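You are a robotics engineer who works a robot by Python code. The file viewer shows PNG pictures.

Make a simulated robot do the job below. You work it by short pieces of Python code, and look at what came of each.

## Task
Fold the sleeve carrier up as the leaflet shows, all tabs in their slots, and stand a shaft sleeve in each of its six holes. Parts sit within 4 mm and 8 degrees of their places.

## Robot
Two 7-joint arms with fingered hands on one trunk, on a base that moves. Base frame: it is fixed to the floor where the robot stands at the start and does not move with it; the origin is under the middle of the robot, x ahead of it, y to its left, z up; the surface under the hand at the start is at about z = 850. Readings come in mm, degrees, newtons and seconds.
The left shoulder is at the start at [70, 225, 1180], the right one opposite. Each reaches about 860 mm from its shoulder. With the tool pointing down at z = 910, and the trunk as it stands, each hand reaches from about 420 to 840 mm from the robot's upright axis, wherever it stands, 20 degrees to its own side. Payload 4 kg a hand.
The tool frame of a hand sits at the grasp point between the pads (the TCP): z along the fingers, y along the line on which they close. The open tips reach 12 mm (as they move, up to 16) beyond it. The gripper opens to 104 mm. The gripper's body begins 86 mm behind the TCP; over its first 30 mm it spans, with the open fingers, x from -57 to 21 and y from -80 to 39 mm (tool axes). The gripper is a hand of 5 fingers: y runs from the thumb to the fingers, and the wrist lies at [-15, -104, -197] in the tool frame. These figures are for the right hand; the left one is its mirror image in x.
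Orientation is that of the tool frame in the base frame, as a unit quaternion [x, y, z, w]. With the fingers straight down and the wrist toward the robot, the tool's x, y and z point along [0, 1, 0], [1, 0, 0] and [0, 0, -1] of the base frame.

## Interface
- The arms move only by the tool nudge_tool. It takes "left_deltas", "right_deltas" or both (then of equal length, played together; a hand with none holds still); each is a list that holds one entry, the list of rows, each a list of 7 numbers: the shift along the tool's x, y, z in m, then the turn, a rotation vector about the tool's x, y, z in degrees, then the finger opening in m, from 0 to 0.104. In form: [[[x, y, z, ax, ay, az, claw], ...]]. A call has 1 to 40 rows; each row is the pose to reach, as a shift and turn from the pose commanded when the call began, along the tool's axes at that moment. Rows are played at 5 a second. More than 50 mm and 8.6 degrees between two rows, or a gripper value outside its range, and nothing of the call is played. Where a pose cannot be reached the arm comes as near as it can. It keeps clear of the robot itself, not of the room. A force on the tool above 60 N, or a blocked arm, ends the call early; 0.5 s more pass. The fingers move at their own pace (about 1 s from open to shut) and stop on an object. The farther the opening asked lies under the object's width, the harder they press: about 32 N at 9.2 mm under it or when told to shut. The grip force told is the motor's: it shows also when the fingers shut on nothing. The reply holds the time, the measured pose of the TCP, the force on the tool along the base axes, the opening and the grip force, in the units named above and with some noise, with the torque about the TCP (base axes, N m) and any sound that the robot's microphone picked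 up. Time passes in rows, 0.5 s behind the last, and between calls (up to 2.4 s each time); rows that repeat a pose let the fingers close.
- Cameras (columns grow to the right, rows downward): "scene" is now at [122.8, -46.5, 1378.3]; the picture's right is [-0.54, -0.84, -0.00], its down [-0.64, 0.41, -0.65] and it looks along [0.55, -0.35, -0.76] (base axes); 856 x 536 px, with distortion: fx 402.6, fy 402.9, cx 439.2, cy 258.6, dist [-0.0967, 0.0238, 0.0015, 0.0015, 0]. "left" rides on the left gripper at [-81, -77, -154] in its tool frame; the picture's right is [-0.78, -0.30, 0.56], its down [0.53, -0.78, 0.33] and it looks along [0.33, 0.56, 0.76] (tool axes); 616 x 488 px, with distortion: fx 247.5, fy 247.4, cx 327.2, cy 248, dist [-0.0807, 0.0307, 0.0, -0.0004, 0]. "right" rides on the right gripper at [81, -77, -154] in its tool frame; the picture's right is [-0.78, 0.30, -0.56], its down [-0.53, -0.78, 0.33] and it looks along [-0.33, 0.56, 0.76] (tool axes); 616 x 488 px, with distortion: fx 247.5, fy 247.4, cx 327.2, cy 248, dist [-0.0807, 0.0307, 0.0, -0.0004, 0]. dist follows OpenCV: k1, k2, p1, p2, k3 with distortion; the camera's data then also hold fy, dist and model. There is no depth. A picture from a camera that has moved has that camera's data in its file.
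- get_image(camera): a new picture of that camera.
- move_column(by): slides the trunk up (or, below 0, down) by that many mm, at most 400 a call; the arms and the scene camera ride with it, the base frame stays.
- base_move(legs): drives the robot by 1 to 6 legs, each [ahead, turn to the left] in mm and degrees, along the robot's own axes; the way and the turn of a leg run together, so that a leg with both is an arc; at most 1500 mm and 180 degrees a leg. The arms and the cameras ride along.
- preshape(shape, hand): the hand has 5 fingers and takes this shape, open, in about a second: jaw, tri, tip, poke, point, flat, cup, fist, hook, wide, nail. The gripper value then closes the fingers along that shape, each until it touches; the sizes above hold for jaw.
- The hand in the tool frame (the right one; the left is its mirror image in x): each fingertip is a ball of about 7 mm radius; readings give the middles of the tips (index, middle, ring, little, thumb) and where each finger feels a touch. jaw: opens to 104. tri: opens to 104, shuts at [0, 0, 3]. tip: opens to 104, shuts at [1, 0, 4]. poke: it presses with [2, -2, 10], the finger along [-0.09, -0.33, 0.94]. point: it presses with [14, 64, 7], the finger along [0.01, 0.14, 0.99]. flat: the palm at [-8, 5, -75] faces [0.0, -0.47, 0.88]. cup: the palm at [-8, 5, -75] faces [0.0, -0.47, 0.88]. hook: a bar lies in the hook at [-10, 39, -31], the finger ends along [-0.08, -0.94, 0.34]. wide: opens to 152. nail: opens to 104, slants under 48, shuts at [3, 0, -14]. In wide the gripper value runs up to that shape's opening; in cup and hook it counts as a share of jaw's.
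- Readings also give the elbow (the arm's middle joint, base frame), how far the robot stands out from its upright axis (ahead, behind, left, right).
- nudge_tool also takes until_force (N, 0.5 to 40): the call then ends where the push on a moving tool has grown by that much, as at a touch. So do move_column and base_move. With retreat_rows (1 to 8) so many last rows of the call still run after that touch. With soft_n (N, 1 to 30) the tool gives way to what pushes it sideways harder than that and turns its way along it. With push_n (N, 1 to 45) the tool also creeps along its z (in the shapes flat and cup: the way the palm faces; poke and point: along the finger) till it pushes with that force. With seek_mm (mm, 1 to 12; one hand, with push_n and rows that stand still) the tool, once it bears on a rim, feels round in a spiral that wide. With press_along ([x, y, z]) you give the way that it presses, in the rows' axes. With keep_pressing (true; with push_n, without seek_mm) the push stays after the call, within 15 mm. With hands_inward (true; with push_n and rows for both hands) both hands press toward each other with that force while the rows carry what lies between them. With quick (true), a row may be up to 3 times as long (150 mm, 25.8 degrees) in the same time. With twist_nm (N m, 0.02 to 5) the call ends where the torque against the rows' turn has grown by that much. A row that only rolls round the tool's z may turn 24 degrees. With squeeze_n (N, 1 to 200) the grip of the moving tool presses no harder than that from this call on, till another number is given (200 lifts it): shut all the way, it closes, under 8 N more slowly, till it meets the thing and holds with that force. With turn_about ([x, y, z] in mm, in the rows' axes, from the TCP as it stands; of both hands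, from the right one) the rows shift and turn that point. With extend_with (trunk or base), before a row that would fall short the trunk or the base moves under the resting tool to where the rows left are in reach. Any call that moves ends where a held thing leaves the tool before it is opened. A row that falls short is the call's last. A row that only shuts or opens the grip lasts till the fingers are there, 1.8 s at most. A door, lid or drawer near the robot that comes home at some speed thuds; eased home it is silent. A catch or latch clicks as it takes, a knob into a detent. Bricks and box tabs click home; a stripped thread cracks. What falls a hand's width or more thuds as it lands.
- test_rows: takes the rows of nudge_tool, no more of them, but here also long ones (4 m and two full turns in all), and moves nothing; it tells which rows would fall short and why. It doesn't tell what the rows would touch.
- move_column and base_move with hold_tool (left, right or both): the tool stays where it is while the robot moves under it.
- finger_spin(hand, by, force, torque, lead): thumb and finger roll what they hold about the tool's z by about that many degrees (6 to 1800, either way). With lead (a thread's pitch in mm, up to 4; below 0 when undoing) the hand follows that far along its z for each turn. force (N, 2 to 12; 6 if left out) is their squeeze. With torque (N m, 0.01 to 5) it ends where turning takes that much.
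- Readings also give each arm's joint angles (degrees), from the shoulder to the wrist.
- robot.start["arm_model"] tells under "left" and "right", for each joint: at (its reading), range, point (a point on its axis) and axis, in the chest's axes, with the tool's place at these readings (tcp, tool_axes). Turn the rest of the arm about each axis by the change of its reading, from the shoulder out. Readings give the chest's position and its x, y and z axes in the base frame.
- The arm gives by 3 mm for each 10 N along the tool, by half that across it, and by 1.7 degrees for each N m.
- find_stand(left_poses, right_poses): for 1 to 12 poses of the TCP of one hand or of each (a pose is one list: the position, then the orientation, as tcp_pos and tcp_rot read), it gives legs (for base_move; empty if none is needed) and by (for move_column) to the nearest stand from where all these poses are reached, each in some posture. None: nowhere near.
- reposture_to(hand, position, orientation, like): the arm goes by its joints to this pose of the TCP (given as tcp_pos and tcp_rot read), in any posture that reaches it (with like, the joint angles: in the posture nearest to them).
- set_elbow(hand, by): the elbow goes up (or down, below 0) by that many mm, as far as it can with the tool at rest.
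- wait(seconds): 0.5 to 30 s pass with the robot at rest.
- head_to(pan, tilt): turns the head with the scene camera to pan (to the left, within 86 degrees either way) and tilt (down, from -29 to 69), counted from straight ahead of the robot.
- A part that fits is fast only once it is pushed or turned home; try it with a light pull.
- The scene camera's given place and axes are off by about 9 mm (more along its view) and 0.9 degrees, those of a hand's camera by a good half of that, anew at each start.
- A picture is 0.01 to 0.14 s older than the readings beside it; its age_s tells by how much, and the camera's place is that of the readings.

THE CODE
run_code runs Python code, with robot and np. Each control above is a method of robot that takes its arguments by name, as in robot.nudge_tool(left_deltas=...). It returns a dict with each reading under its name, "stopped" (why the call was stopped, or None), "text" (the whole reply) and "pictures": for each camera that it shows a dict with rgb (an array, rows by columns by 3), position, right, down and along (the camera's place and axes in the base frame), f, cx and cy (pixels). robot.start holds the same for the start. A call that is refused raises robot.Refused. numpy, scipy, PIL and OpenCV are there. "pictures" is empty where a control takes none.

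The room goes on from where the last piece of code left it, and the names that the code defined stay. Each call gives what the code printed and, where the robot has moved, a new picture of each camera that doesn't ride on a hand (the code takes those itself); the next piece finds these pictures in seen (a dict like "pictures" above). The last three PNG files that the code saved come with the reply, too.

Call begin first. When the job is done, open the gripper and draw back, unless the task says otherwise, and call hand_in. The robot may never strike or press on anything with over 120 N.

Request:
begin()

```text
The code runs in /workdir/runs/start0.
time: 0.0
left_tcp_pos: [565.1, -88.3, 1173.0]
left_tcp_rot: [0.707, 0.707, 0.0, 0.0]
left_contact_force: [0.8, -1.1, 0.1]
left_ft_torque: [-0.03, -0.01, 0.0]
left_gripper_width: 103.7
left_grip_force: 0.1
left_shape: jaw
left_fingertips: [[-5.6, 58.0, 2.9], [10.4, 59.2, 4.0], [28.3, 61.0, 0.6], [42.7, 56.7, -18.7], [-1.0, -59.6, 1.8]]
left_joint angles: [86.7, -8.8, -48.2, 77.1, 33.7, -115.2, 56.2]
left_elbow: [393.6, 162.4, 1173.5]
right_tcp_pos: [439.2, -455.2, 1123.6]
right_tcp_rot: [0.707, 0.708, 0.0, 0.0]
right_contact_force: [0.3, 0.3, -0.2]
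right_ft_torque: [0.0, 0.04, -0.02]
right_gripper_width: 103.7
right_grip_force: 0.1
right_shape: jaw
right_fingertips: [[5.9, 57.6, 3.4], [-11.1, 59.4, 3.9], [-27.3, 59.5, -0.1], [-43.0, 57.8, -19.2], [1.0, -58.5, 2.0]]
right_joint angles: [35.3, 104.3, -18.0, 112.9, 96.3, -66.6, 19.5]
right_elbow: [44.0, -544.8, 1254.8]
trunk travel left (down, up): [-675.0, 265.0]
robot x, y, heading: [3.9, 1.0, 0.3]
stands out: [640.0, 270.0, 308.0, 616.0]
chest position: [-0.2, -0.3, 1180.4]
chest axes: [[1.0, 0.0, -0.0002], [0.0, 1.0, 0.0002], [0.0002, -0.0002, 1.0]]
head pan, tilt: [-32.5, 49.3]
at 0 s; pictures: scene
```

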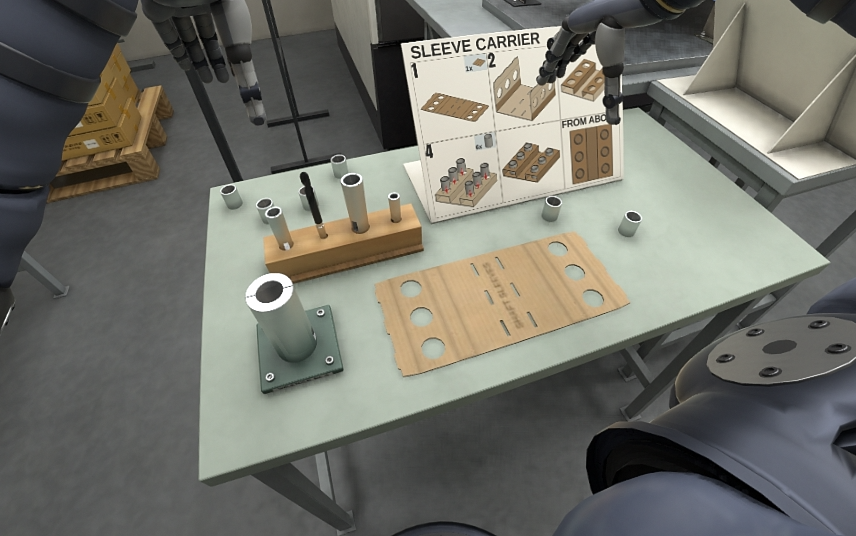

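```python
from PIL import Image
import cv2, time
print(robot.start.keys())
print(robot.start['arm_model'])
def grab(cam):
    r=robot.get_image(camera=cam)
    return r['pictures'][cam]
def save(p,name,crop=None,s=1):
    a=p['rgb'] if isinstance(p,dict) else p
    if crop: a=a[crop[1]:crop[3],crop[0]:crop[2]]
    if s!=1: a=cv2.resize(a,None,fx=s,fy=s,interpolation=cv2.INTER_CUBIC)
    Image.fromarray(a).save(name)
ps=grab('scene'); pl=grab('left'); pr=grab('right')
print({k:v for k,v in ps.items() if k!='rgb'})
save(ps,'a.png',(390,20,650,230),4)
save(pl,'b.png',s=1.5); save(pr,'c.png',s=1.5)
```

```text
dict_keys(['stopped', 'text', 'time', 'left_tcp_pos', 'left_tcp_rot', 'left_contact_force', 'left_ft_torque', 'left_gripper_width', 'left_grip_force', 'left_shape', 'left_fingertips', 'left_joint angles', 'left_elbow', 'right_tcp_pos', 'right_tcp_rot', 'right_contact_force', 'right_ft_torque', 'right_gripper_width', 'right_grip_force', 'right_shape', 'right_fingertips', 'right_joint angles', 'right_elbow', 'trunk travel left (down, up)', 'robot x, y, heading', 'stands out', 'chest position', 'chest axes', 'head pan, tilt', 'pictures', 'arm_model'])
{'left': {'at': [86.69, -8.83, -48.18, 77.14, 33.67, -115.17, 56.23], 'range': [[-66.0, 170.0], [-23.0, 147.0], [-147.0, 147.0], [2.0, 144.0], [-164.0, 164.0], [-115.0, 115.0], [-172.0, 172.0]], 'point': [[69.8, 155.3, 0.0], [69.8, 225.3, 0.0], [167.5, 210.1, -5.6], [393.8, 159.9, -5.3], [427.9, 85.6, 54.4], [458.6, -72.9, 189.9], [491.7, -72.9, 146.0]], 'axis': [[0.0, -1.0, 0.0002], [0.0575, 0.0002, 0.9983], [-0.9865, 0.1534, 0.0568], [-0.145, -0.659, -0.738], [-0.1457, 0.752, -0.6429], [-0.6633, -0.5564, -0.5005], [-0.6024, 0.0001, 0.7982]], 'slides': [False, False, False, False, False, False, False], 'tcp': [563.2, -88.0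, -7.2], 'tool_axes': [[-0.0005, 1.0, -0.0005], [1.0, 0.0005, 0.0007], [0.0007, -0.0005, -1.0]]}, 'right': {'at': [35.33, 104.27, -17.96, 112.89, 96.26, -66.64, 19.55], 'range': [[-66.0, 170.0], [-23.0, 147.0], [-147.0, 147.0], [2.0, 144.0], [-164.0, 164.0], [-115.0, 115.0], [-172.0, 172.0]], 'point': [[69.8, -154.7, 0.1], [69.8, -224.7, 0.1], [55.7, -320.7, 20.1], [41.7, -546.0, 72.7], [138.7, -534.0, 99.0], [334.7, -469.3, 142.1], [367.8, -469.3, 98.1]], 'axis': [[0.0, -1.0, 0.0002], [-0.8157, -0.0001, -0.5785], [-0.1426, -0.9691, 0.2012], [-0.2818, 0.2346, 0.9303], [0.9295, 0.307, 0.2042], [0.267, -0.9424, 0.2013], [0.6019, 0.0, -0.7985]], 'slides': [False, False, False, False, False, False, False], 'tcp': [439.1, -454.3, -55.2], 'tool_axes': [[0.0001, 1.0, 0.0001], [1.0, -0.0001, 0.0001], [0.0001, 0.0001, -1.0]]}}
{'position': array([ 122.8,  -46.5, 1378.3]), 'right': array([-5.375e-01, -8.433e-01, -1.000e-04]), 'down': array([-0.639 ,  0.4074, -0.6525]), 'along': array([ 0.5503, -0.3506, -0.7578]), 'f': 402.6, 'cx': 439.2, 'cy': 258.6, 'fy': 402.9, 'dist': array([-0.0967,  0.0238,  0.0015,  0.0015,  0.    ]), 'model': 'radial', 'age_s': 0.05}
at 0 s; pictures: a.png, b.png, c.png
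```

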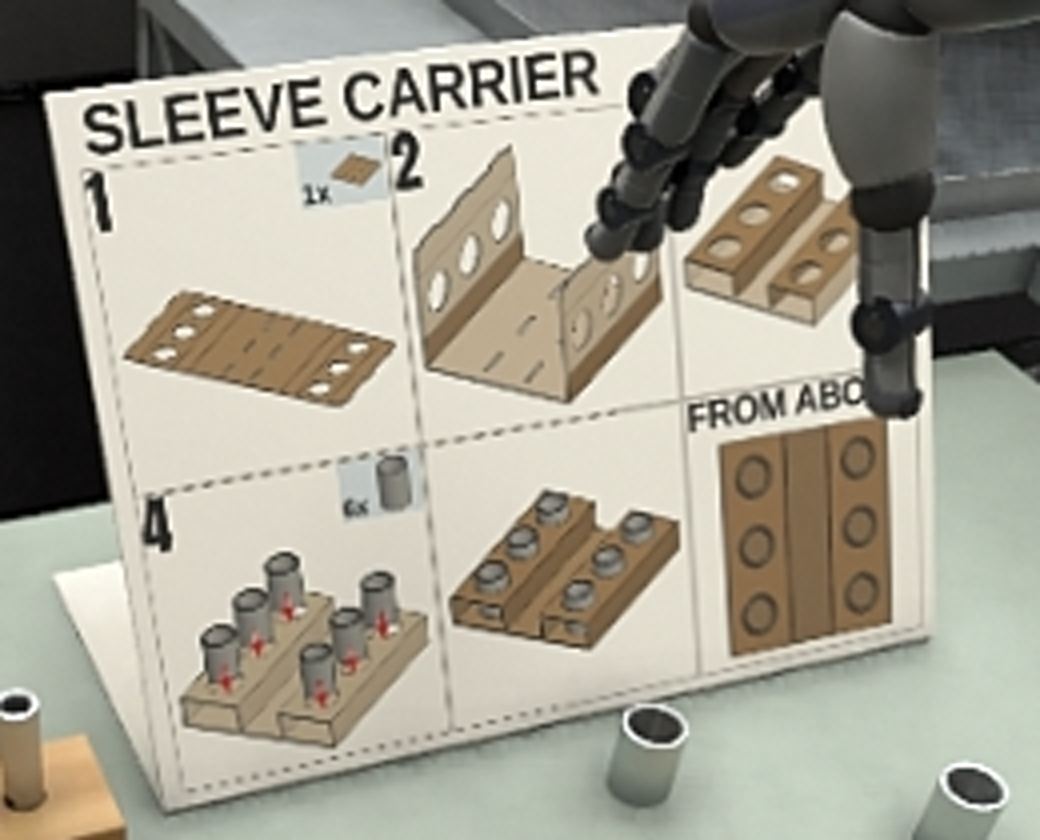

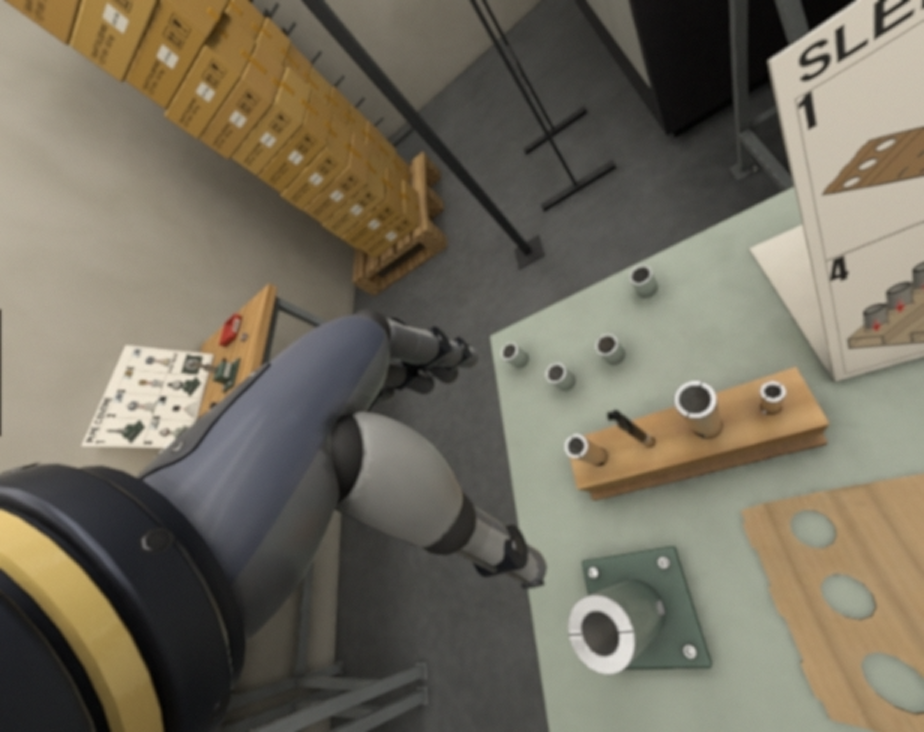

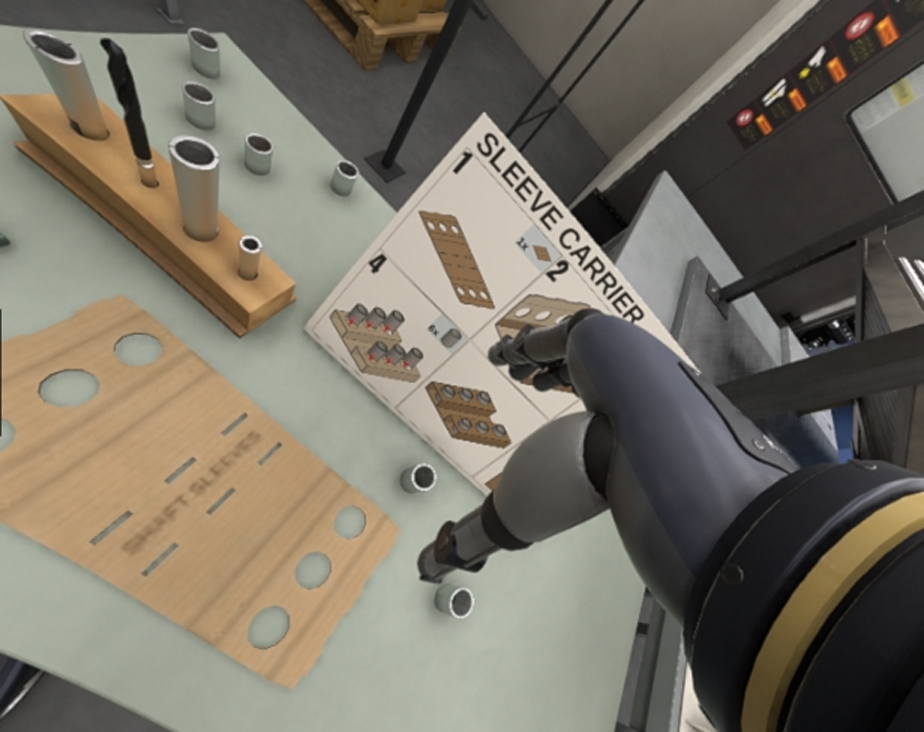

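```python
from scipy.spatial.transform import Rotation as Rot
np.set_printoptions(precision=2,suppress=True,linewidth=160)
def camK(p): return np.array([[p['f'],0,p['cx']],[0,p.get('fy',p['f']),p['cy']],[0,0,1.]])
def camR(p): return np.array([p['right'],p['down'],p['along']],float)
def proj(p,X):
    X=np.asarray(X,float); sh=X.shape[:-1]
    Xc=(X.reshape(-1,3)-p['position'])@camR(p).T
    z=np.maximum(Xc[:,2],1e-6); x=Xc[:,0]/z; y=Xc[:,1]/z
    k1,k2,p1,p2,k3=p['dist']; r2=x*x+y*y
    f=1+k1*r2+k2*r2**2+k3*r2**3
    xd=x*f+2*p1*x*y+p2*(r2+2*x*x); yd=y*f+p1*(r2+2*y*y)+2*p2*x*y
    return np.stack([p['f']*xd+p['cx'],p.get('fy',p['f'])*yd+p['cy']],-1).reshape(sh+(2,))
def ray(p,uv):
    uv=np.asarray(uv,float).reshape(-1,1,2)
    n=cv2.undistortPointsIter(uv,camK(p),np.array(p['dist']),None,None,(3,50,1e-9)).reshape(-1,2)
    d=np.c_[n,np.ones(len(n))]@camR(p)
    return d/np.linalg.norm(d,axis=1,keepdims=True)
def onz(p,uv,z=850):
    d=ray(p,uv); t=(z-p['position'][2])/d[:,2]
    return (p['position']+d*t[:,None]).squeeze()
def tri(obs):
    A=np.zeros((3,3));b=np.zeros(3)
    for p,uv in obs:
        d=ray(p,uv)[0]; M=np.eye(3)-np.outer(d,d); A+=M; b+=M@p['position']
    X=np.linalg.solve(A,b)
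    return X,[np.round(proj(p,X)-uv,1) for p,uv in obs]
def topdown(p,x0,x1,y0,y1,z=850,s=2,grid=50):
    # picture: up = +x, left = +y
    xs=x1-np.arange(int((x1-x0)*s))/s; ys=y1-np.arange(int((y1-y0)*s))/s
    XX,YY=np.meshgrid(xs,ys,indexing='ij')
    uv=proj(p,np.stack([XX,YY,np.full_like(XX,z)],-1)).astype(np.float32)
    im=cv2.remap(p['rgb'],uv[...,0],uv[...,1],cv2.INTER_CUBIC).copy()
    if grid:
        for x in range(int(np.ceil(x0/grid)*grid),int(x1),grid):
            r=int((x1-x)*s); cv2.line(im,(0,r),(12,r),(255,0,0),1); cv2.putText(im,str(x),(14,r+4),0,0.4,(255,0,0),1)
            for y in range(int(np.ceil(y0/grid)*grid),int(y1),grid):
                cv2.drawMarker(im,(int((y1-y)*s),r),(255,0,0),0,6,1)
        for y in range(int(np.ceil(y0/grid)*grid),int(y1),grid):
            c=int((y1-y)*s); cv2.line(im,(c,0),(c,12),(255,0,0),1); cv2.putText(im,str(y),(c-14,24),0,0.4,(255,0,0),1)
    return im
save(topdown(ps,150,850,-850,50,s=1.3),'a.png')
save(topdown(pr,200,550,-560,-100,s=2.5),'b.png')
```

```text
at 0 s; pictures: a.png, b.png
```

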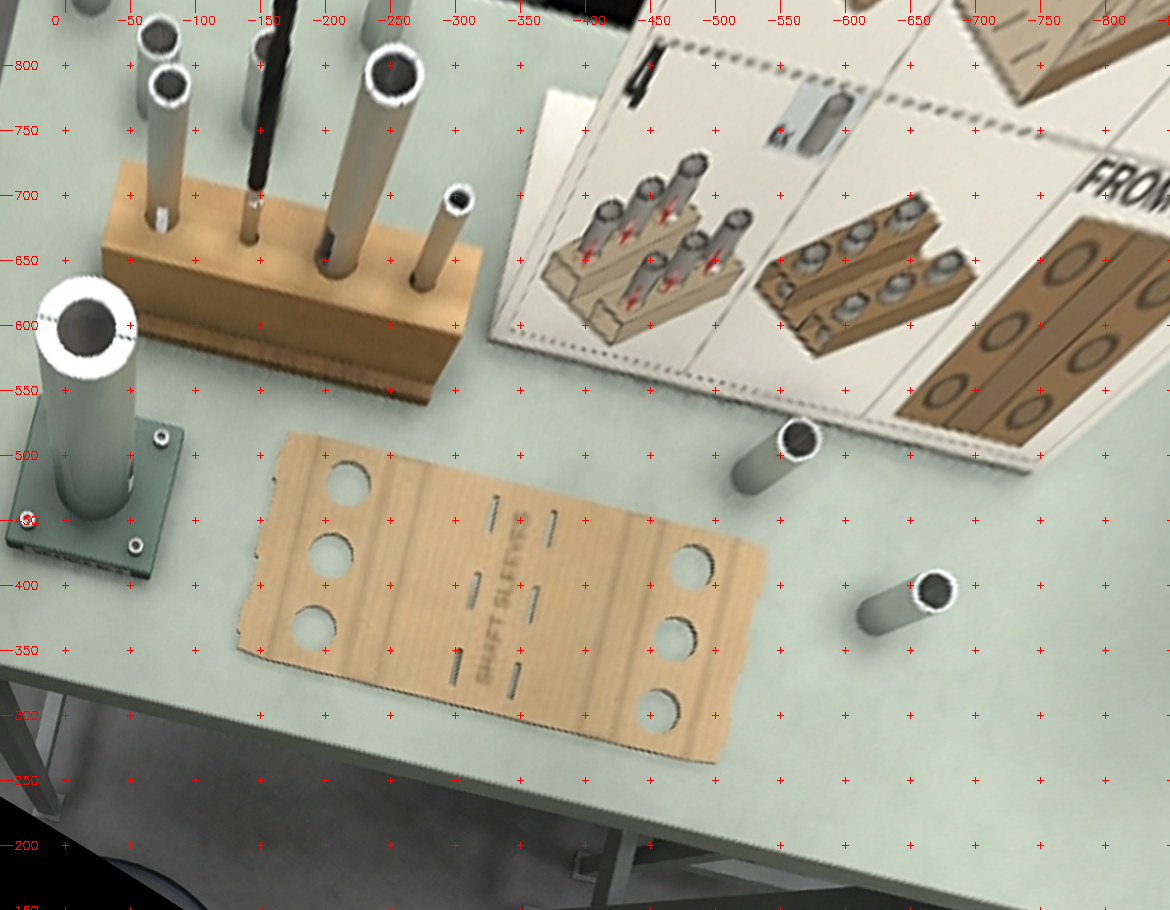

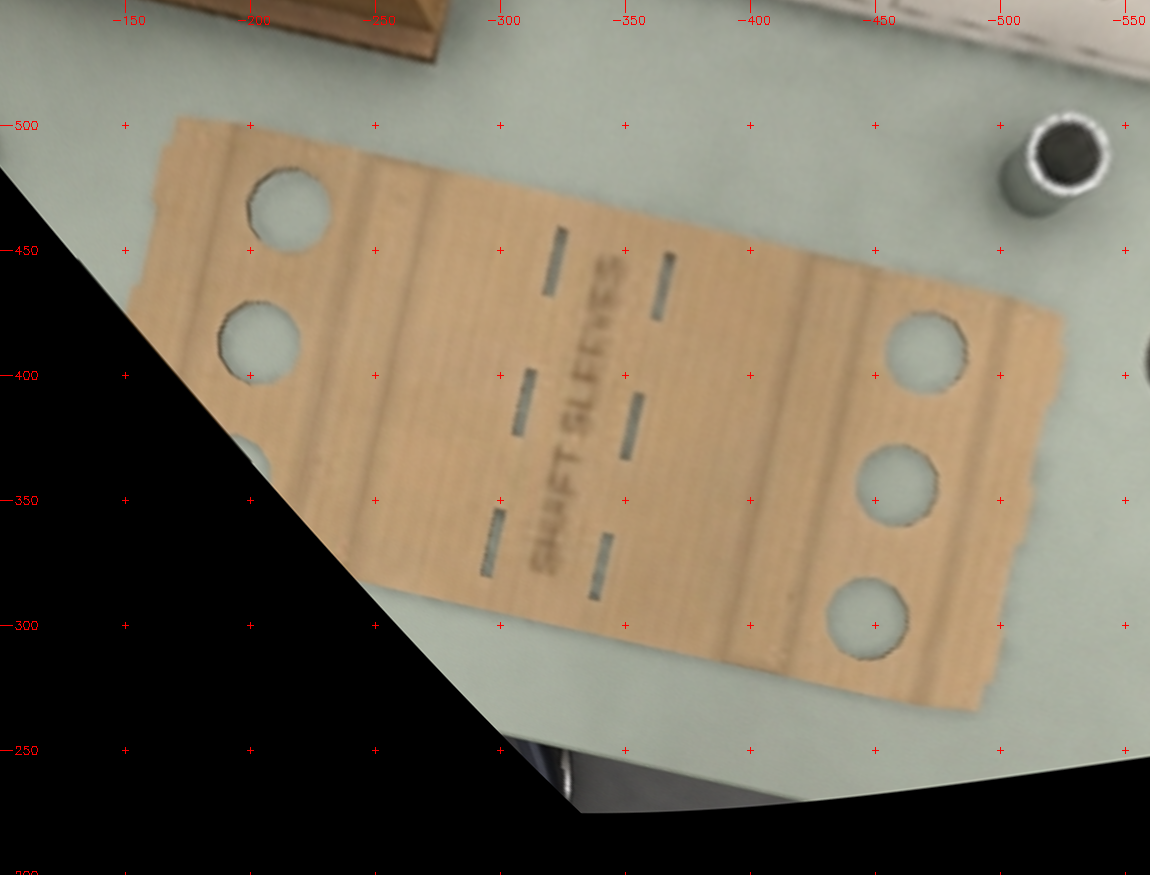

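```python
ims=[]
for pan,tilt in [(-85,45),(0,55),(85,45)]:
    r=robot.head_to(pan=pan,tilt=tilt)
    p=grab('scene'); ims.append(p)
save(ims[0],'a.png');save(ims[1],'b.png');save(ims[2],'c.png')
r=robot.head_to(pan=-32,tilt=49)
print(r['text'])
```

```text
time: 8.0
left_tcp_pos: [565.0, -88.3, 1173.0]
left_tcp_rot: [0.707, 0.707, 0.0, 0.0]
left_contact_force: [-0.2, -0.4, 0.5]
left_ft_torque: [0.03, -0.01, -0.01]
left_gripper_width: 103.7
left_grip_force: 0.0
left_shape: jaw
left_fingertips: [[-5.6, 58.0, 2.9], [10.4, 59.2, 4.0], [28.3, 61.0, 0.6], [42.7, 56.7, -18.7], [-1.0, -59.6, 1.8]]
left_joint angles: [86.7, -8.8, -48.2, 77.1, 33.7, -115.2, 56.2]
left_elbow: [393.6, 162.4, 1173.5]
right_tcp_pos: [439.2, -455.2, 1123.6]
right_tcp_rot: [0.707, 0.708, 0.0, 0.0]
right_contact_force: [-0.2, -0.1, -1.1]
right_ft_torque: [-0.01, -0.02, -0.01]
right_gripper_width: 103.7
right_grip_force: 0.0
right_shape: jaw
right_fingertips: [[5.9, 57.6, 3.4], [-11.1, 59.4, 3.9], [-27.3, 59.5, -0.1], [-43.0, 57.8, -19.2], [1.0, -58.5, 2.0]]
right_joint angles: [35.3, 104.3, -18.0, 112.9, 96.3, -66.6, 19.5]
right_elbow: [44.0, -544.8, 1254.8]
trunk travel left (down, up): [-675.0, 265.0]
robot x, y, heading: [3.9, 1.0, 0.3]
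stands out: [640.0, 270.0, 308.0, 616.0]
chest position: [-0.2, -0.3, 1180.4]
chest axes: [[1.0, 0.0, -0.0001], [0.0, 1.0, 0.0002], [0.0001, -0.0002, 1.0]]
head pan, tilt: [-32.0, 48.9]
at 8 s; pictures: scene, a.png, b.png, c.png
```

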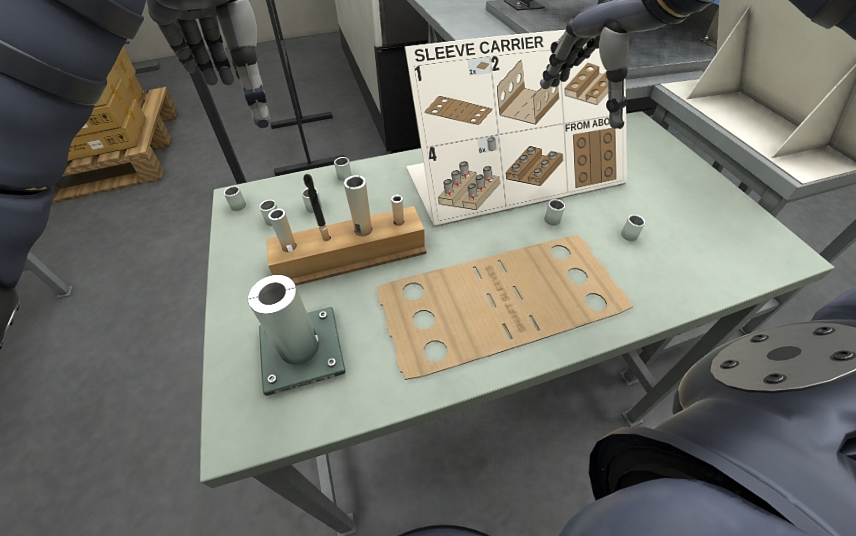

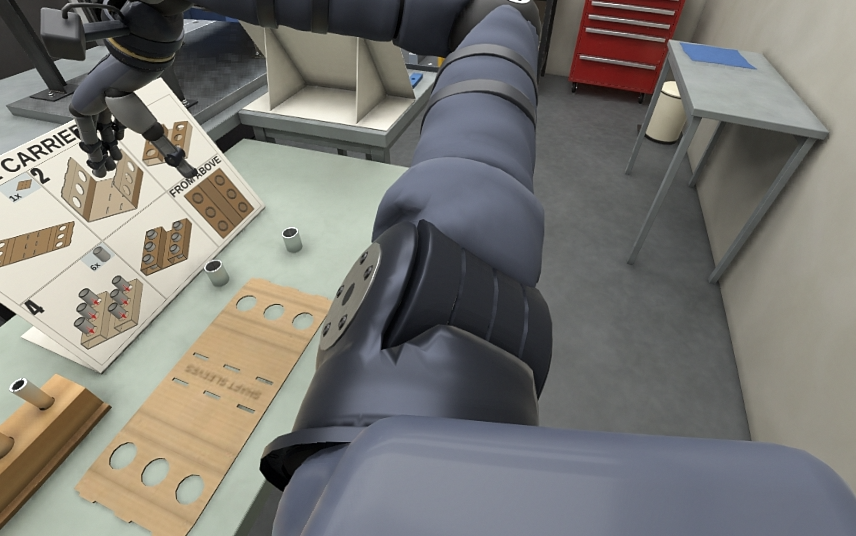

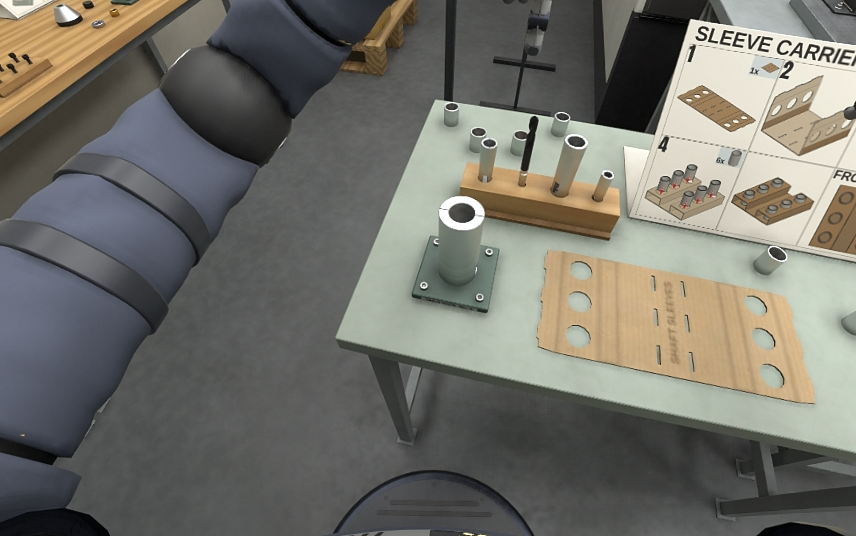

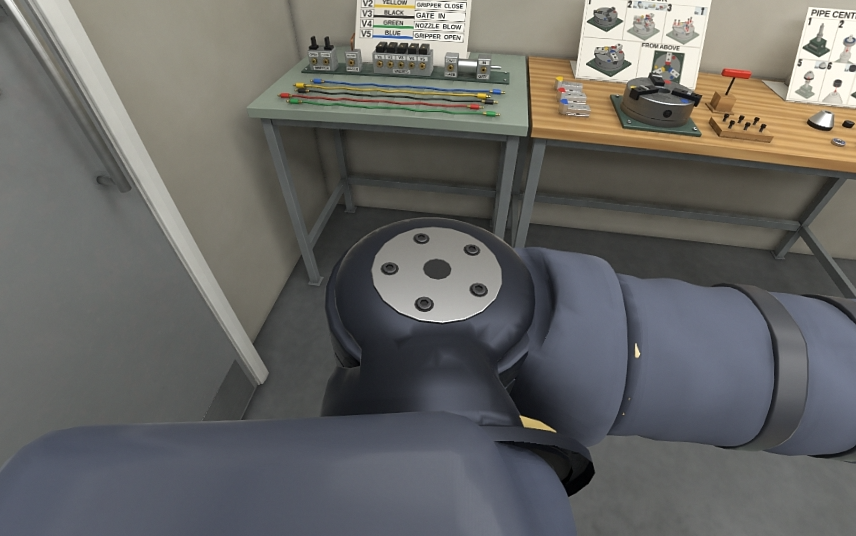

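```python
print(onz(ims[0],[(750,440),(720,290),(700,200)],0))
print(onz(ims[2],[(262,380),(300,262),(215,420)],0))
print('table',onz(ims[1],[(337,342),(600,394),(850,444),(435,100),(640,132)],850))
print(onz(ps,[(200,480),(828,266),(209,188)],850))
print('legs',onz(ims[1],[(406,440),(745,468),(725,510)],0))
print('base front',onz(ims[1],[(432,470),(340,530),(530,530)],300))
```

```text
[[ -986.64  -670.96     0.  ]
 [-1155.59 -1380.48     0.  ]
 [-1331.54 -2103.24     0.  ]]
[[-555.16  877.53    0.  ]
 [-504.15 1507.94    0.  ]
 [-696.58  726.5     0.  ]]
table [[ 352.13  142.01  850.  ]
 [ 278.79 -209.11  850.  ]
 [ 205.96 -523.64  850.  ]
 [ 924.02    9.49  850.  ]
 [ 819.23 -422.77  850.  ]]
[[ 363.26  148.49  850.  ]
 [ 108.62 -884.5   850.  ]
 [ 938.34   16.23  850.  ]]
legs [[ 379.6   106.95    0.  ]
 [ 271.61 -978.23    0.  ]
 [ 157.94 -867.06    0.  ]]
base front [[ 255.7    17.86  300.  ]
 [ 125.7   226.61  300.  ]
 [ 127.05 -205.52  300.  ]]
at 8 s; pictures: none, as the robot has not moved
```

```python
r=robot.move_column(by=80)
r=robot.base_move(legs=[[0,58],[-254,0],[0,-71.2]])
print(r['text'])
r=robot.head_to(pan=0,tilt=50)
```

```text
time: 17.3
left_tcp_pos: [391.5, -427.8, 1252.7]
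left_tcp_rot: [0.783, 0.622, 0.0, 0.0]
left_contact_force: [-0.4, -0.4, 0.4]
left_ft_torque: [0.0, -0.01, 0.02]
left_gripper_width: 103.7
left_grip_force: 0.1
left_shape: jaw
left_fingertips: [[-5.6, 58.0, 2.9], [10.4, 59.2, 4.0], [28.3, 61.0, 0.6], [42.7, 56.7, -18.7], [-1.0, -59.6, 1.8]]
left_joint angles: [86.7, -8.9, -48.1, 77.0, 33.6, -115.1, 56.1]
left_elbow: [284.2, -146.8, 1254.4]
right_tcp_pos: [187.3, -756.4, 1203.4]
right_tcp_rot: [0.783, 0.622, 0.0, 0.0]
right_contact_force: [0.8, 0.3, 0.5]
right_ft_torque: [-0.04, -0.02, -0.01]
right_gripper_width: 103.7
right_grip_force: 0.0
right_shape: jaw
right_fingertips: [[5.9, 57.6, 3.4], [-11.1, 59.4, 3.9], [-27.3, 59.5, -0.1], [-43.0, 57.8, -19.2], [1.0, -58.5, 2.0]]
right_joint angles: [35.3, 104.3, -17.9, 112.9, 96.3, -66.6, 19.5]
right_elbow: [-221.9, -757.0, 1333.5]
trunk travel left (down, up): [-755.0, 185.0]
robot x, y, heading: [-133.9, -214.3, -13.4]
stands out: [640.0, 270.0, 308.0, 616.0]
chest position: [-137.2, -213.6, 1259.7]
chest axes: [[0.9739, -0.2272, 0.0], [0.2272, 0.9739, 0.0003], [-0.0001, -0.0003, 1.0]]
head pan, tilt: [-32.0, 48.9]
at 19 s; pictures: scene
```

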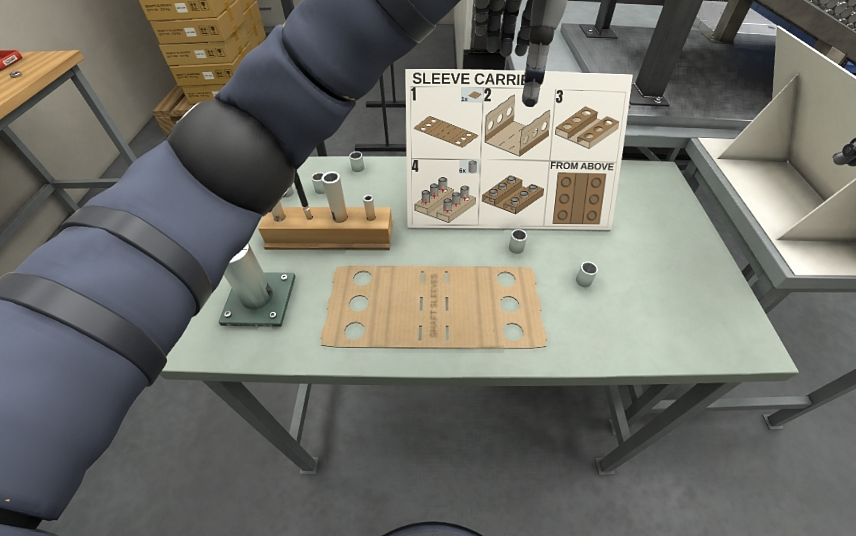

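```python
TH=np.radians(-13.2); RW=Rot.from_rotvec([0,0,TH]).as_matrix(); OW=np.array([-135.,-214.,0])
def b2w(p): return (np.asarray(p,float)-OW)@RW
def w2b(p): return np.asarray(p,float)@RW.T+OW
def camW(p):
    q=dict(p); q['position']=b2w(p['position'])
    for k in('right','down','along'): q[k]=np.asarray(p[k])@RW
    return q
S={'r':r}; CMD={}
def meas(h,r=None):
    r=r or S['r']; return b2w(r[h+'_tcp_pos']), RW.T@Rot.from_quat(r[h+'_tcp_rot']).as_matrix()
def force(h,r=None):
    r=r or S['r']; return np.array(r[h+'_contact_force'])@RW
def tips(h,r=None):
    r=r or S['r']; p,R=meas(h,r); return p+np.array(r[h+'_fingertips'])@R.T
OPEN={'left':104.,'right':104.}
def sync(h=None):
    for k in ([h] if h else ['left','right']): CMD[k]=meas(k)
sync()
def grab(cam):
    r=robot.get_image(camera=cam); q=camW(r['pictures'][cam]); q['cam']=cam
    if cam!='scene' and cam+'_tcp_pos' in r: q['tcp']=meas(cam,r)
    return q
R0=np.array([[0,1,0],[1,0,0],[0,0,-1.]]).T
def rx(a): return Rot.from_euler('x',a,degrees=True).as_matrix()
def ry(a): return Rot.from_euler('y',a,degrees=True).as_matrix()
def rz(a): return Rot.from_euler('z',a,degrees=True).as_matrix()
def rowof(h,p,R,o):
    p0,Rc=CMD[h]
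    return list(map(float,np.r_[(np.asarray(p)-p0)@Rc/1000,Rot.from_matrix(Rc.T@R).as_rotvec(degrees=True),o/1000]))
def interp(a,b,n):
    (p0,Ra,o0),(p1,Rb,o1)=a,b
    rv=Rot.from_matrix(Ra.T@Rb).as_rotvec()
    return [(p0+(np.asarray(p1)-p0)*t,Ra@Rot.from_rotvec(rv*t).as_matrix(),o0+(o1-o0)*t) for t in np.arange(1,n+1)/n]
def nsteps(a,b,step,astep):
    return int(max(1,np.ceil(np.linalg.norm(np.asarray(b[0])-a[0])/step),np.ceil(np.degrees(Rot.from_matrix(a[1].T@b[1]).magnitude())/astep)))
def cur(h): return (CMD[h][0],CMD[h][1],OPEN[h])
def status(hs=('left','right')):
    r=S['r']
    if isinstance(hs,str): hs=[hs]
    for h in hs:
        p,R=meas(h)
        print(h[0].upper(),'p',p.round(1),'dcmd',(p-CMD[h][0]).round(1),'dang %.1f'%np.degrees(Rot.from_matrix(R.T@CMD[h][1]).magnitude()),'F',force(h).round(1),'w',r[h+'_gripper_width'],'g',r[h+'_grip_force'],'q',np.round(r[h+'_joint angles']).astype(int))
def extra(r):
    known=('time','left_tcp','right_tcp','left_contact','right_contact','left_ft','right_ft','left_grip','right_grip','left_shape','right_shape','left_fingertips','right_fingertips','left_joint','right_joint','left_elbow','right_elbow','trunk travel','robot x','stands out','chest ','head pan')
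    for l in r['text'].split('\n'):
        if l.strip() and not l.startswith(known): print('   >>',l)
def play(left=None,right=None,quiet=False,**kw):
    # left/right: lists of (p,R,open) in W
    P={k:v for k,v in(('left',left),('right',right)) if v}
    n=max(len(v) for v in P.values())
    for k in P: P[k]=list(P[k])+[P[k][-1]]*(n-len(P[k]))
    for i in range(0,n,40):
        args={k+'_deltas':[[rowof(k,*w) for w in v[i:i+40]]] for k,v in P.items()}
        r=robot.nudge_tool(**args,**kw); S['r']=r
        for k,v in P.items():
            w=v[i:i+40][-1]; OPEN[k]=w[2]; CMD[k]=(np.asarray(w[0],float),w[1])
            if r['stopped'] or 'push_n' in kw or 'soft_n' in kw: sync(k)
        if not quiet or r['stopped']: extra(r)
        if r['stopped']: print('STOPPED',r['stopped']); break
    if not quiet: status(list(P))
    return r
def path(h,wps,step=30,astep=6,hold=0):
    a=cur(h); out=[]
    for w in wps:
        w=tuple(w)+(None,)*(3-len(w))
        b=(a[0] if w[0] is None else np.asarray(w[0],float),a[1] if w[1] is None else w[1],a[2] if w[2] is None else w[2])
        out+=interp(a,b,nsteps(a,b,step,astep)); a=b
    return out+[out[-1]]*hold
def go(h,p=None,R=None,o=None,step=30,astep=6,hold=0,**kw):
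    return play(**{h:path(h,[(p,R,o)],step,astep,hold)},**kw)
def test(h,wps):
    rows=[rowof(h,w[0],w[1],w[2] if len(w)>2 else OPEN[h]) for w in wps]
    r=robot.test_rows(**{h+'_deltas':[rows]}); return r['text']
def do(name,**kw):
    r=getattr(robot,name)(**kw); S['r']=r; extra(r); return r
def quatB(R): return Rot.from_matrix(RW@R).as_quat()
status()
print(test('left',[((450,180,1200),R0)]))
print(test('right',[((450,-200,1150),R0)]))
```

```text
L p [ 561.6  -87.8 1252.6] dcmd [0. 0. 0.] dang 0.0 F [-0.2  0.3 -0.5] w 103.7 g 0.0 q [  87   -9  -48   77   34 -115   56]
R p [ 438.  -454.3 1203.3] dcmd [0. 0. 0.] dang 0.0 F [ 0.6 -0.6 -0.4] w 103.7 g 0.0 q [ 35 104 -18 113  96 -67  20]
every row is in reach
left fingertips at the last pose, as now bent (base frame): [[400.0, -161.0, 1197.0], [404.0, -144.0, 1196.0], [409.0, -128.0, 1200.0], [410.0, -113.0, 1219.0], [287.0, -128.0, 1198.0]]
every row is in reach
right fingertips at the last pose, as now bent (base frame): [[315.0, -519.0, 1148.0], [312.0, -535.0, 1147.0], [308.0, -552.0, 1151.0], [303.0, -566.0, 1170.0], [200.0, -498.0, 1149.0]]
at 19 s; pictures: scene
```

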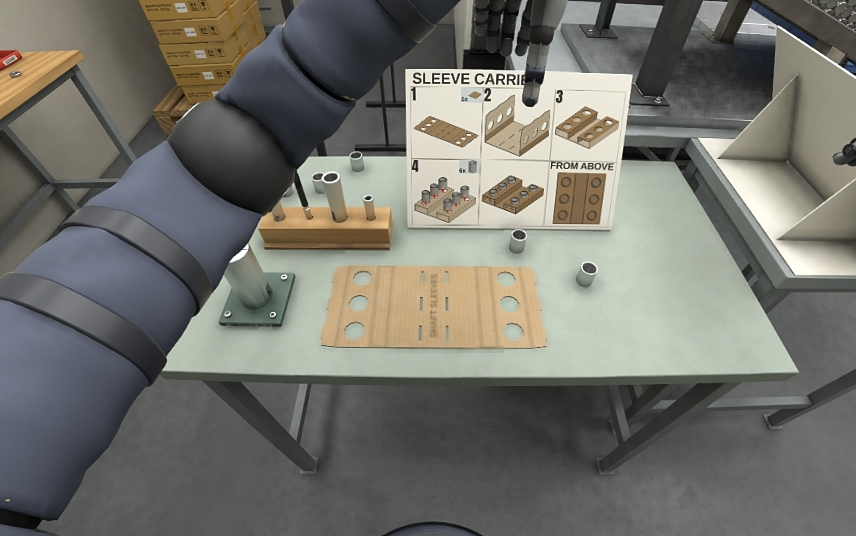

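```python
play(left=path('left',[((470,220,1200),R0)]),right=path('right',[((450,-220,1130),R0)]))
do('move_column',by=-80); sync(); status()
ps=grab('scene'); pr=grab('right'); pl=grab('left')
save(ps,'a.png',(380,20,700,260),4); save(pr,'b.png',s=1.5); save(pl,'c.png',s=1.5)
```

```text
>> left joints allow a turn about the tool's z of: [210.0, -130.0]
   >> right joints allow a turn about the tool's z of: [100.0, -210.0]
L p [ 469.4  220.3 1200.5] dcmd [-0.6  0.3  0.5] dang 0.1 F [ 0.3 -0.7 -0.1] w 103.4 g 0.1 q [ 91  59 -63 126  73 -97  62]
R p [ 450.3 -219.1 1131.6] dcmd [0.3 0.9 1.6] dang 0.1 F [-0.3 -0.5  0.7] w 103.6 g 0.1 q [-25 132  29 134  75 -50  82]
L p [ 469.5  221.1 1119.9] dcmd [0. 0. 0.] dang 0.0 F [-0.1 -0.2  0.4] w 103.4 g 0.2 q [ 92  59 -64 126  73 -96  62]
R p [ 449.6 -219.7 1053.4] dcmd [0. 0. 0.] dang 0.0 F [-0.8 -0.6  0. ] w 103.6 g 0.0 q [-25 132  30 134  75 -50  82]
at 23 s; pictures: scene, a.png, b.png, c.png
```

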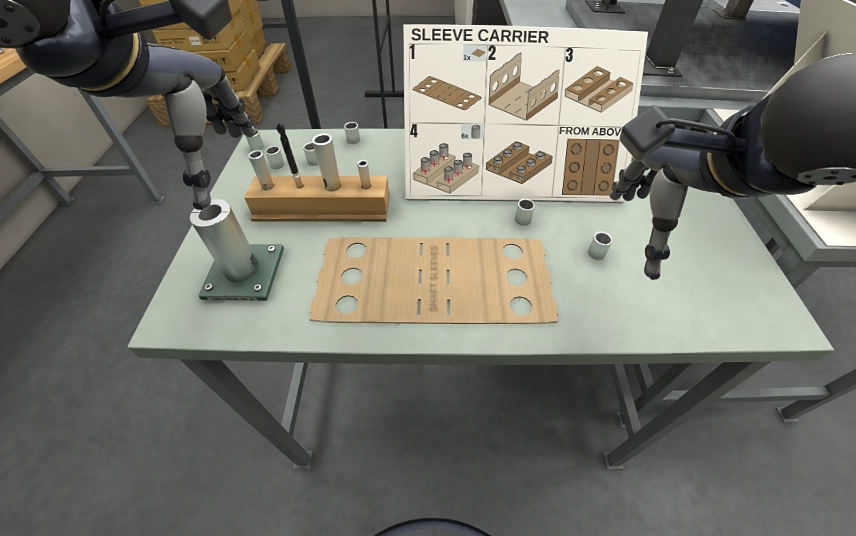

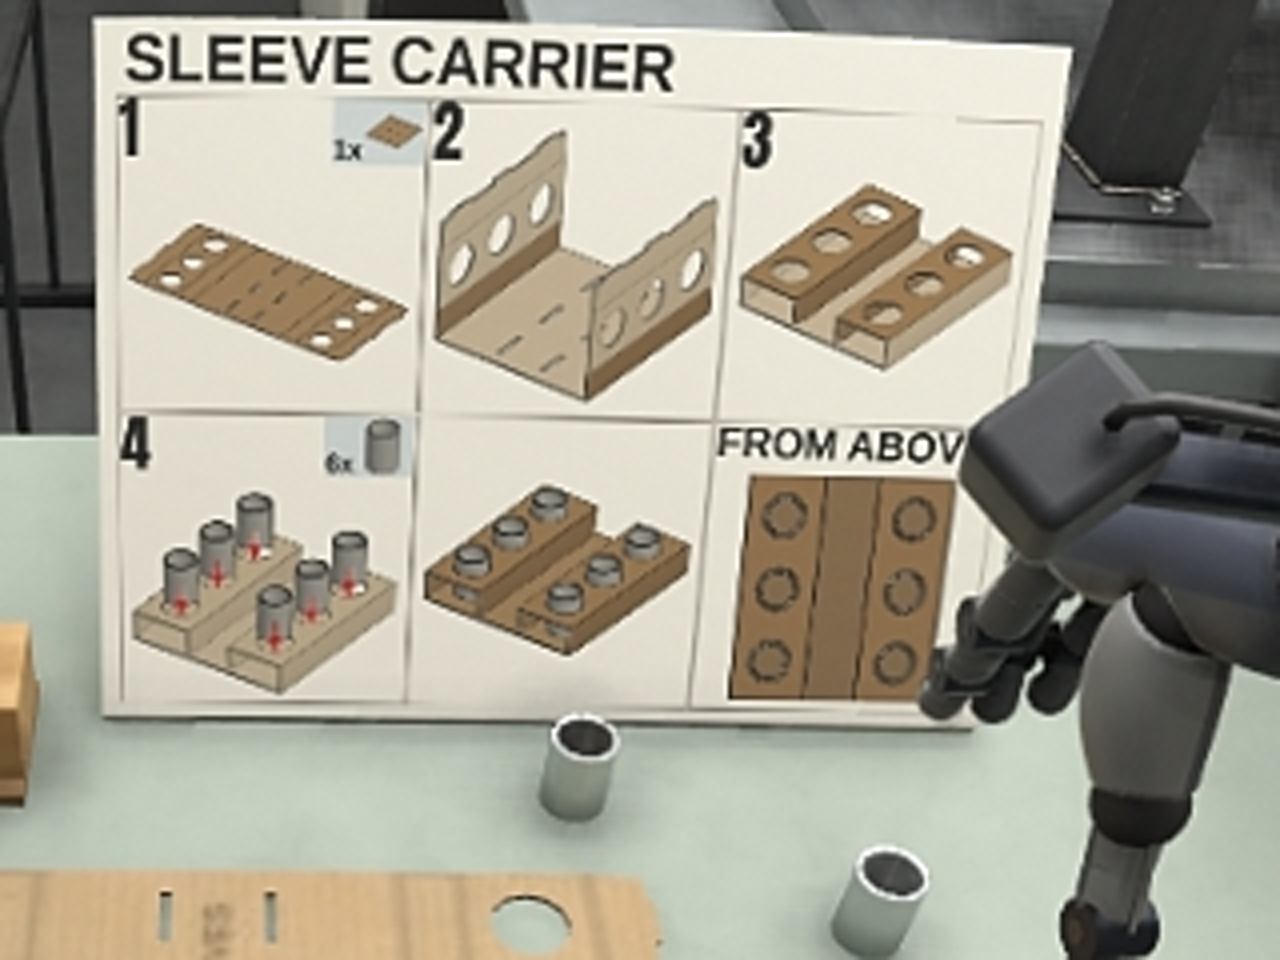

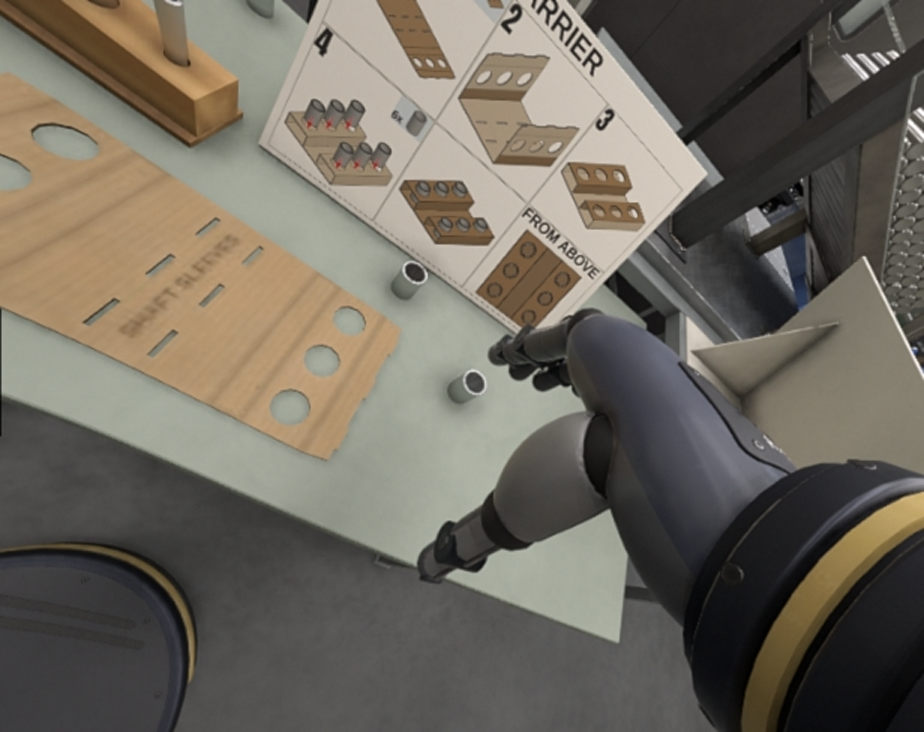

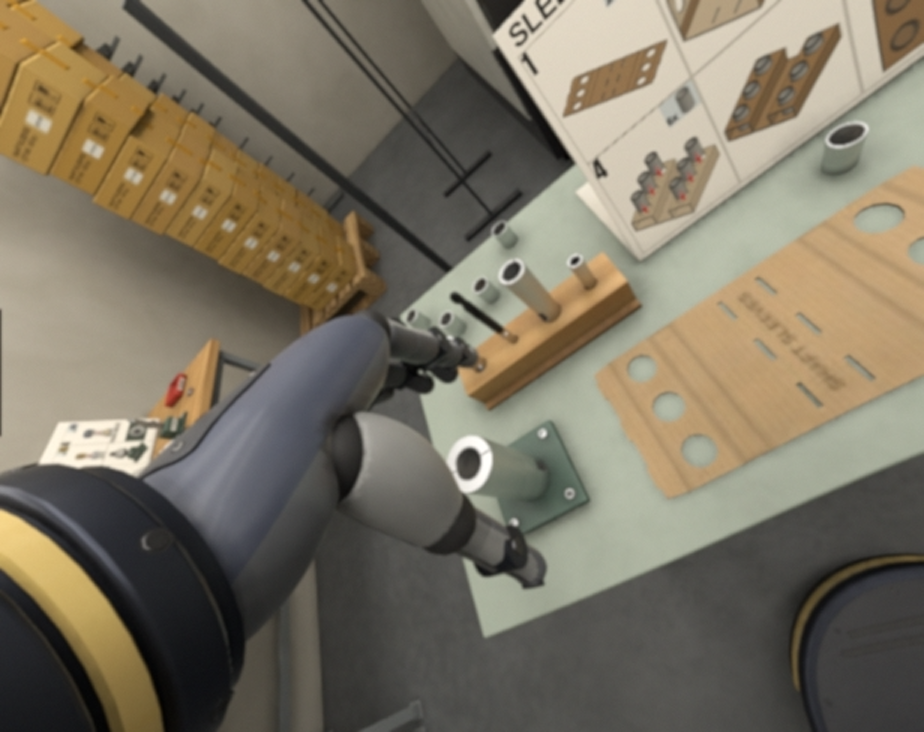

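```python
AM=robot.start['arm_model']
from scipy.optimize import least_squares
def chest(r=None):
    r=r or S['r']; return b2w(r['chest position']), RW.T@np.array(r['chest axes']).T
_A={h:dict(at=np.array(AM[h]['at']),pt=np.array(AM[h]['point']),ax=np.array(AM[h]['axis'])/np.linalg.norm(AM[h]['axis'],axis=1,keepdims=True),rng=np.array(AM[h]['range']),tcp=np.array(AM[h]['tcp']),R=Rot.from_matrix(np.array(AM[h]['tool_axes']).T).as_matrix()) for h in AM}
def rodr(a,t):
    K=np.array([[0,-a[2],a[1]],[a[2],0,-a[0]],[-a[1],a[0],0]]); return np.eye(3)+np.sin(t)*K+(1-np.cos(t))*K@K
def fk(h,q,ch=None,full=False):
    A=_A[h]; cp,cR=ch or chest()
    R=cR.copy(); t=cp.copy(); pts=[]; axs=[]
    for i in range(7):
        pts.append(R@A['pt'][i]+t); axs.append(R@A['ax'][i])
        Ri=rodr(A['ax'][i],np.radians(q[i]-A['at'][i]))
        t=t+R@(A['pt'][i]-Ri@A['pt'][i]); R=R@Ri
    p=R@A['tcp']+t
    if full: return p,R@A['R'],np.array(pts),np.array(axs)
    return p,R@A['R']
def ik(h,p,R,q0,ch=None,margin=3,iters=60,pull=0.0,qref=None):
    A=_A[h]; lo=A['rng'][:,0]+margin; hi=A['rng'][:,1]-margin
    q=np.clip(np.array(q0,float),lo,hi); ch=ch or chest()
    for it in range(iters):
        pp,RR,pts,axs=fk(h,q,ch,True)
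        e=np.r_[(p-pp)/200,Rot.from_matrix(R@RR.T).as_rotvec()]
        if np.linalg.norm(e)<1e-3 and (pull==0 or it>15): break
        J=np.r_[np.cross(axs,pp-pts).T/200,axs.T]
        free=np.ones(7,bool)
        for _ in range(3):
            Jf=J*free
            Jp=Jf.T@np.linalg.inv(Jf@Jf.T+1e-3*np.eye(6))
            dq=Jp@e
            if pull and it<12:
                mid=(lo+hi)/2 if qref is None else qref
                g=-((q-mid)/((hi-lo)/2))**3*pull
                dq+=((np.eye(7)-Jp@Jf)@g)*free
            dq=np.degrees(dq); m=np.abs(dq).max()
            if m>15: dq*=15/m
            bad=((q+dq<lo)&(q<=lo+1e-6))|((q+dq>hi)&(q>=hi-1e-6))
            if not (bad&free).any(): break
            free&=~bad
        q=np.clip(q+dq,lo,hi)
    pp,RR=fk(h,q,ch)
    return q,np.linalg.norm(p-pp),np.degrees(Rot.from_matrix(R@RR.T).magnitude())
def Q(h): return np.array(S['r'][h+'_joint angles'])
for h in('left','right'):
    p,R,pts,axs=fk(h,Q(h),full=True); print(h,p,meas(h)[0],pts[3],b2w(S['r'][h+'_elbow']),(pts[5]-p)@R,axs[6]@R)
def sols(h,p,R,n=30,ch=None,seed=0):
    rg=np.random.default_rng(seed); A=_A[h]; out=[]
    for i in range(n):
        q0=rg.uniform(A['rng'][:,0],A['rng'][:,1])*0.8
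        q,e,a=ik(h,np.array(p,float),R,q0,ch,pull=0.5)
        if e<1 and a<0.5 and not any(np.abs(q-o).max()<20 for o in out): out.append(q)
    return out
for q in sols('right',(500,-150,900),R0):
    print(q.round(0),fk('right',q,full=True)[2][3].round(0))
```

```text
left [ 469.61  220.26 1119.02] [ 469.53  221.06 1119.9 ] [ 251.64  498.41 1195.65] [ 253.45  498.14 1200.6 ] [  15.04 -104.45 -197.18] [-0.  -0.6 -0.8]
right [ 448.87 -220.33 1050.97] [ 449.56 -219.75 1053.4 ] [ 180.01 -464.68 1378.48] [ 179.51 -464.48 1379.2 ] [ -14.96 -104.39 -197.3 ] [0.  0.6 0.8]
[  16.  -19.    0.  122.  -18. -100.  -10.] [ 173. -116.  887.]
[  75.   48.  -89.  122. -140.   78. -101.] [ 294. -458. 1119.]
[ 16. -20.   0. 122. 161. 100. 169.] [ 172. -112.  888.]
[  23.   16.  -23.  122.    9. -103.   28.] [ 210. -308.  894.]
[ 76.  48. -90. 122.  40. -78.  80.] [ 295. -458. 1124.]
at 23 s; pictures: none, as the robot has not moved
```

```python
Rv=rz(60)@R0
print(test('right',[((480,-60,1080),Rv)]))
go('right',(480,-60,1080),Rv)
do('head_to',pan=-12,tilt=32)
tiles=[]
for sh in ['tip','nail','poke','point','tri','hook']:
    do('preshape',shape=sh,hand='right'); print(sh,S['r']['right_gripper_width'],S['r']['right_fingertips'])
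    if sh in('tip','nail','tri'):
        for o in (40,20,0):
            go('right',o=o,hold=2,quiet=True); print('  ',o,S['r']['right_gripper_width'],S['r']['right_fingertips'])
            if o==20: p=grab('scene')
    else: p=grab('scene')
    c=proj(p,meas('right')[0]).astype(int)
    t=cv2.resize(p['rgb'][max(c[1]-190,0):max(c[1]-190,0)+230,c[0]-90:c[0]+160],None,fx=2,fy=2,interpolation=cv2.INTER_CUBIC); cv2.putText(t,sh,(5,20),0,0.8,(255,0,0),2)
    tiles.append(t)
save(np.vstack([np.hstack(tiles[:3]),np.hstack(tiles[3:])]),'a.png')
```

```text
every row is in reach
right fingertips at the last pose, as now bent (base frame): [[355.0, -336.0, 1075.0], [368.0, -347.0, 1074.0], [380.0, -359.0, 1078.0], [390.0, -370.0, 1097.0], [279.0, -425.0, 1076.0]]
   >> right joints allow a turn about the tool's z of: [50.0, -50.0]
R p [ 481.2  -60.7 1077.5] dcmd [ 1.2 -0.7 -2.5] dang 0.3 F [ 0.2  1.  -0.3] w 103.6 g 0.1 q [-51 141  59 112 115 -39   3]
tip 103.2 [[1.6, 59.1, 2.1], [-9.2, -3.4, -42.4], [-25.2, -8.1, -49.1], [-37.7, -8.5, -55.1], [1.0, -58.5, 2.0]]
   40 40.2 [[-0.6, 26.9, 4.2], [-8.7, -3.7, -46.7], [-24.7, -7.5, -55.9], [-36.7, -7.9, -61.9], [0.4, -28.1, 2.9]]
   20 16.7 [[0.5, 14.3, 3.9], [-9.0, -3.8, -47.8], [-24.7, -7.5, -55.9], [-36.7, -7.9, -61.9], [0.1, -16.2, 3.3]]
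   0 0.2 [[2.2, 4.2, 3.7], [-8.9, -2.5, -53.6], [-24.9, -6.6, -61.0], [-36.0, -7.5, -66.7], [-5.2, -0.4, 1.0]]
nail 96.0 [[0.9, 52.9, 4.0], [-9.0, -4.4, -47.5], [-24.9, -7.6, -58.0], [-35.9, -7.2, -64.7], [-1.7, -49.3, 4.0]]
   40 39.1 [[2.5, 27.4, -14.1], [-8.9, -4.1, -46.8], [-24.6, -6.9, -54.4], [-37.6, -8.7, -62.6], [0.8, -27.8, -15.2]]
   20 19.8 [[3.0, 16.7, -13.8], [-8.9, -4.1, -46.8], [-25.1, -6.8, -55.6], [-36.1, -8.6, -61.8], [1.9, -17.9, -15.3]]
   0 0.0 [[3.7, 3.0, -14.0], [-9.0, -3.9, -50.6], [-25.1, -6.8, -59.2], [-35.8, -7.7, -64.6], [2.2, -7.4, -15.2]]
poke 0.0 [[2.2, 6.3, 4.5], [-8.9, -2.6, -40.9], [-25.2, -6.1, -49.4], [-38.7, -7.7, -54.6], [11.1, 2.5, -37.6]]
point 0.0 [[13.1, 60.0, 2.0], [-10.2, -8.0, -51.5], [-25.0, -9.5, -57.0], [-37.1, -11.7, -60.2], [18.0, 33.3, -27.3]]
tri 95.5 [[9.5, 57.9, 3.0], [-8.6, 49.8, 4.9], [-25.1, -8.9, -57.5], [-36.8, -8.9, -63.5], [3.5, -53.3, 4.0]]
   40 39.9 [[8.9, 27.1, 3.3], [-9.3, 27.3, 4.1], [-25.5, -6.6, -54.5], [-36.3, -8.0, -61.9], [0.1, -28.1, 3.5]]
   20 20.5 [[8.6, 17.8, 4.1], [-8.5, 17.6, 4.3], [-25.5, -6.6, -54.5], [-36.6, -8.5, -61.6], [0.0, -18.5, 2.7]]
   0 0.0 [[8.0, 0.2, 2.8], [-9.2, 2.3, 0.7], [-25.0, -7.2, -60.5], [-36.0, -6.7, -66.4], [0.0, 3.5, 0.7]]
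hook 39.9 [[8.2, 34.6, -16.1], [-10.1, 38.4, -10.2], [-27.5, 34.2, -14.1], [-47.1, 26.4, -28.9], [49.6, 49.8, -42.9]]
at 52 s; pictures: scene, a.png
```

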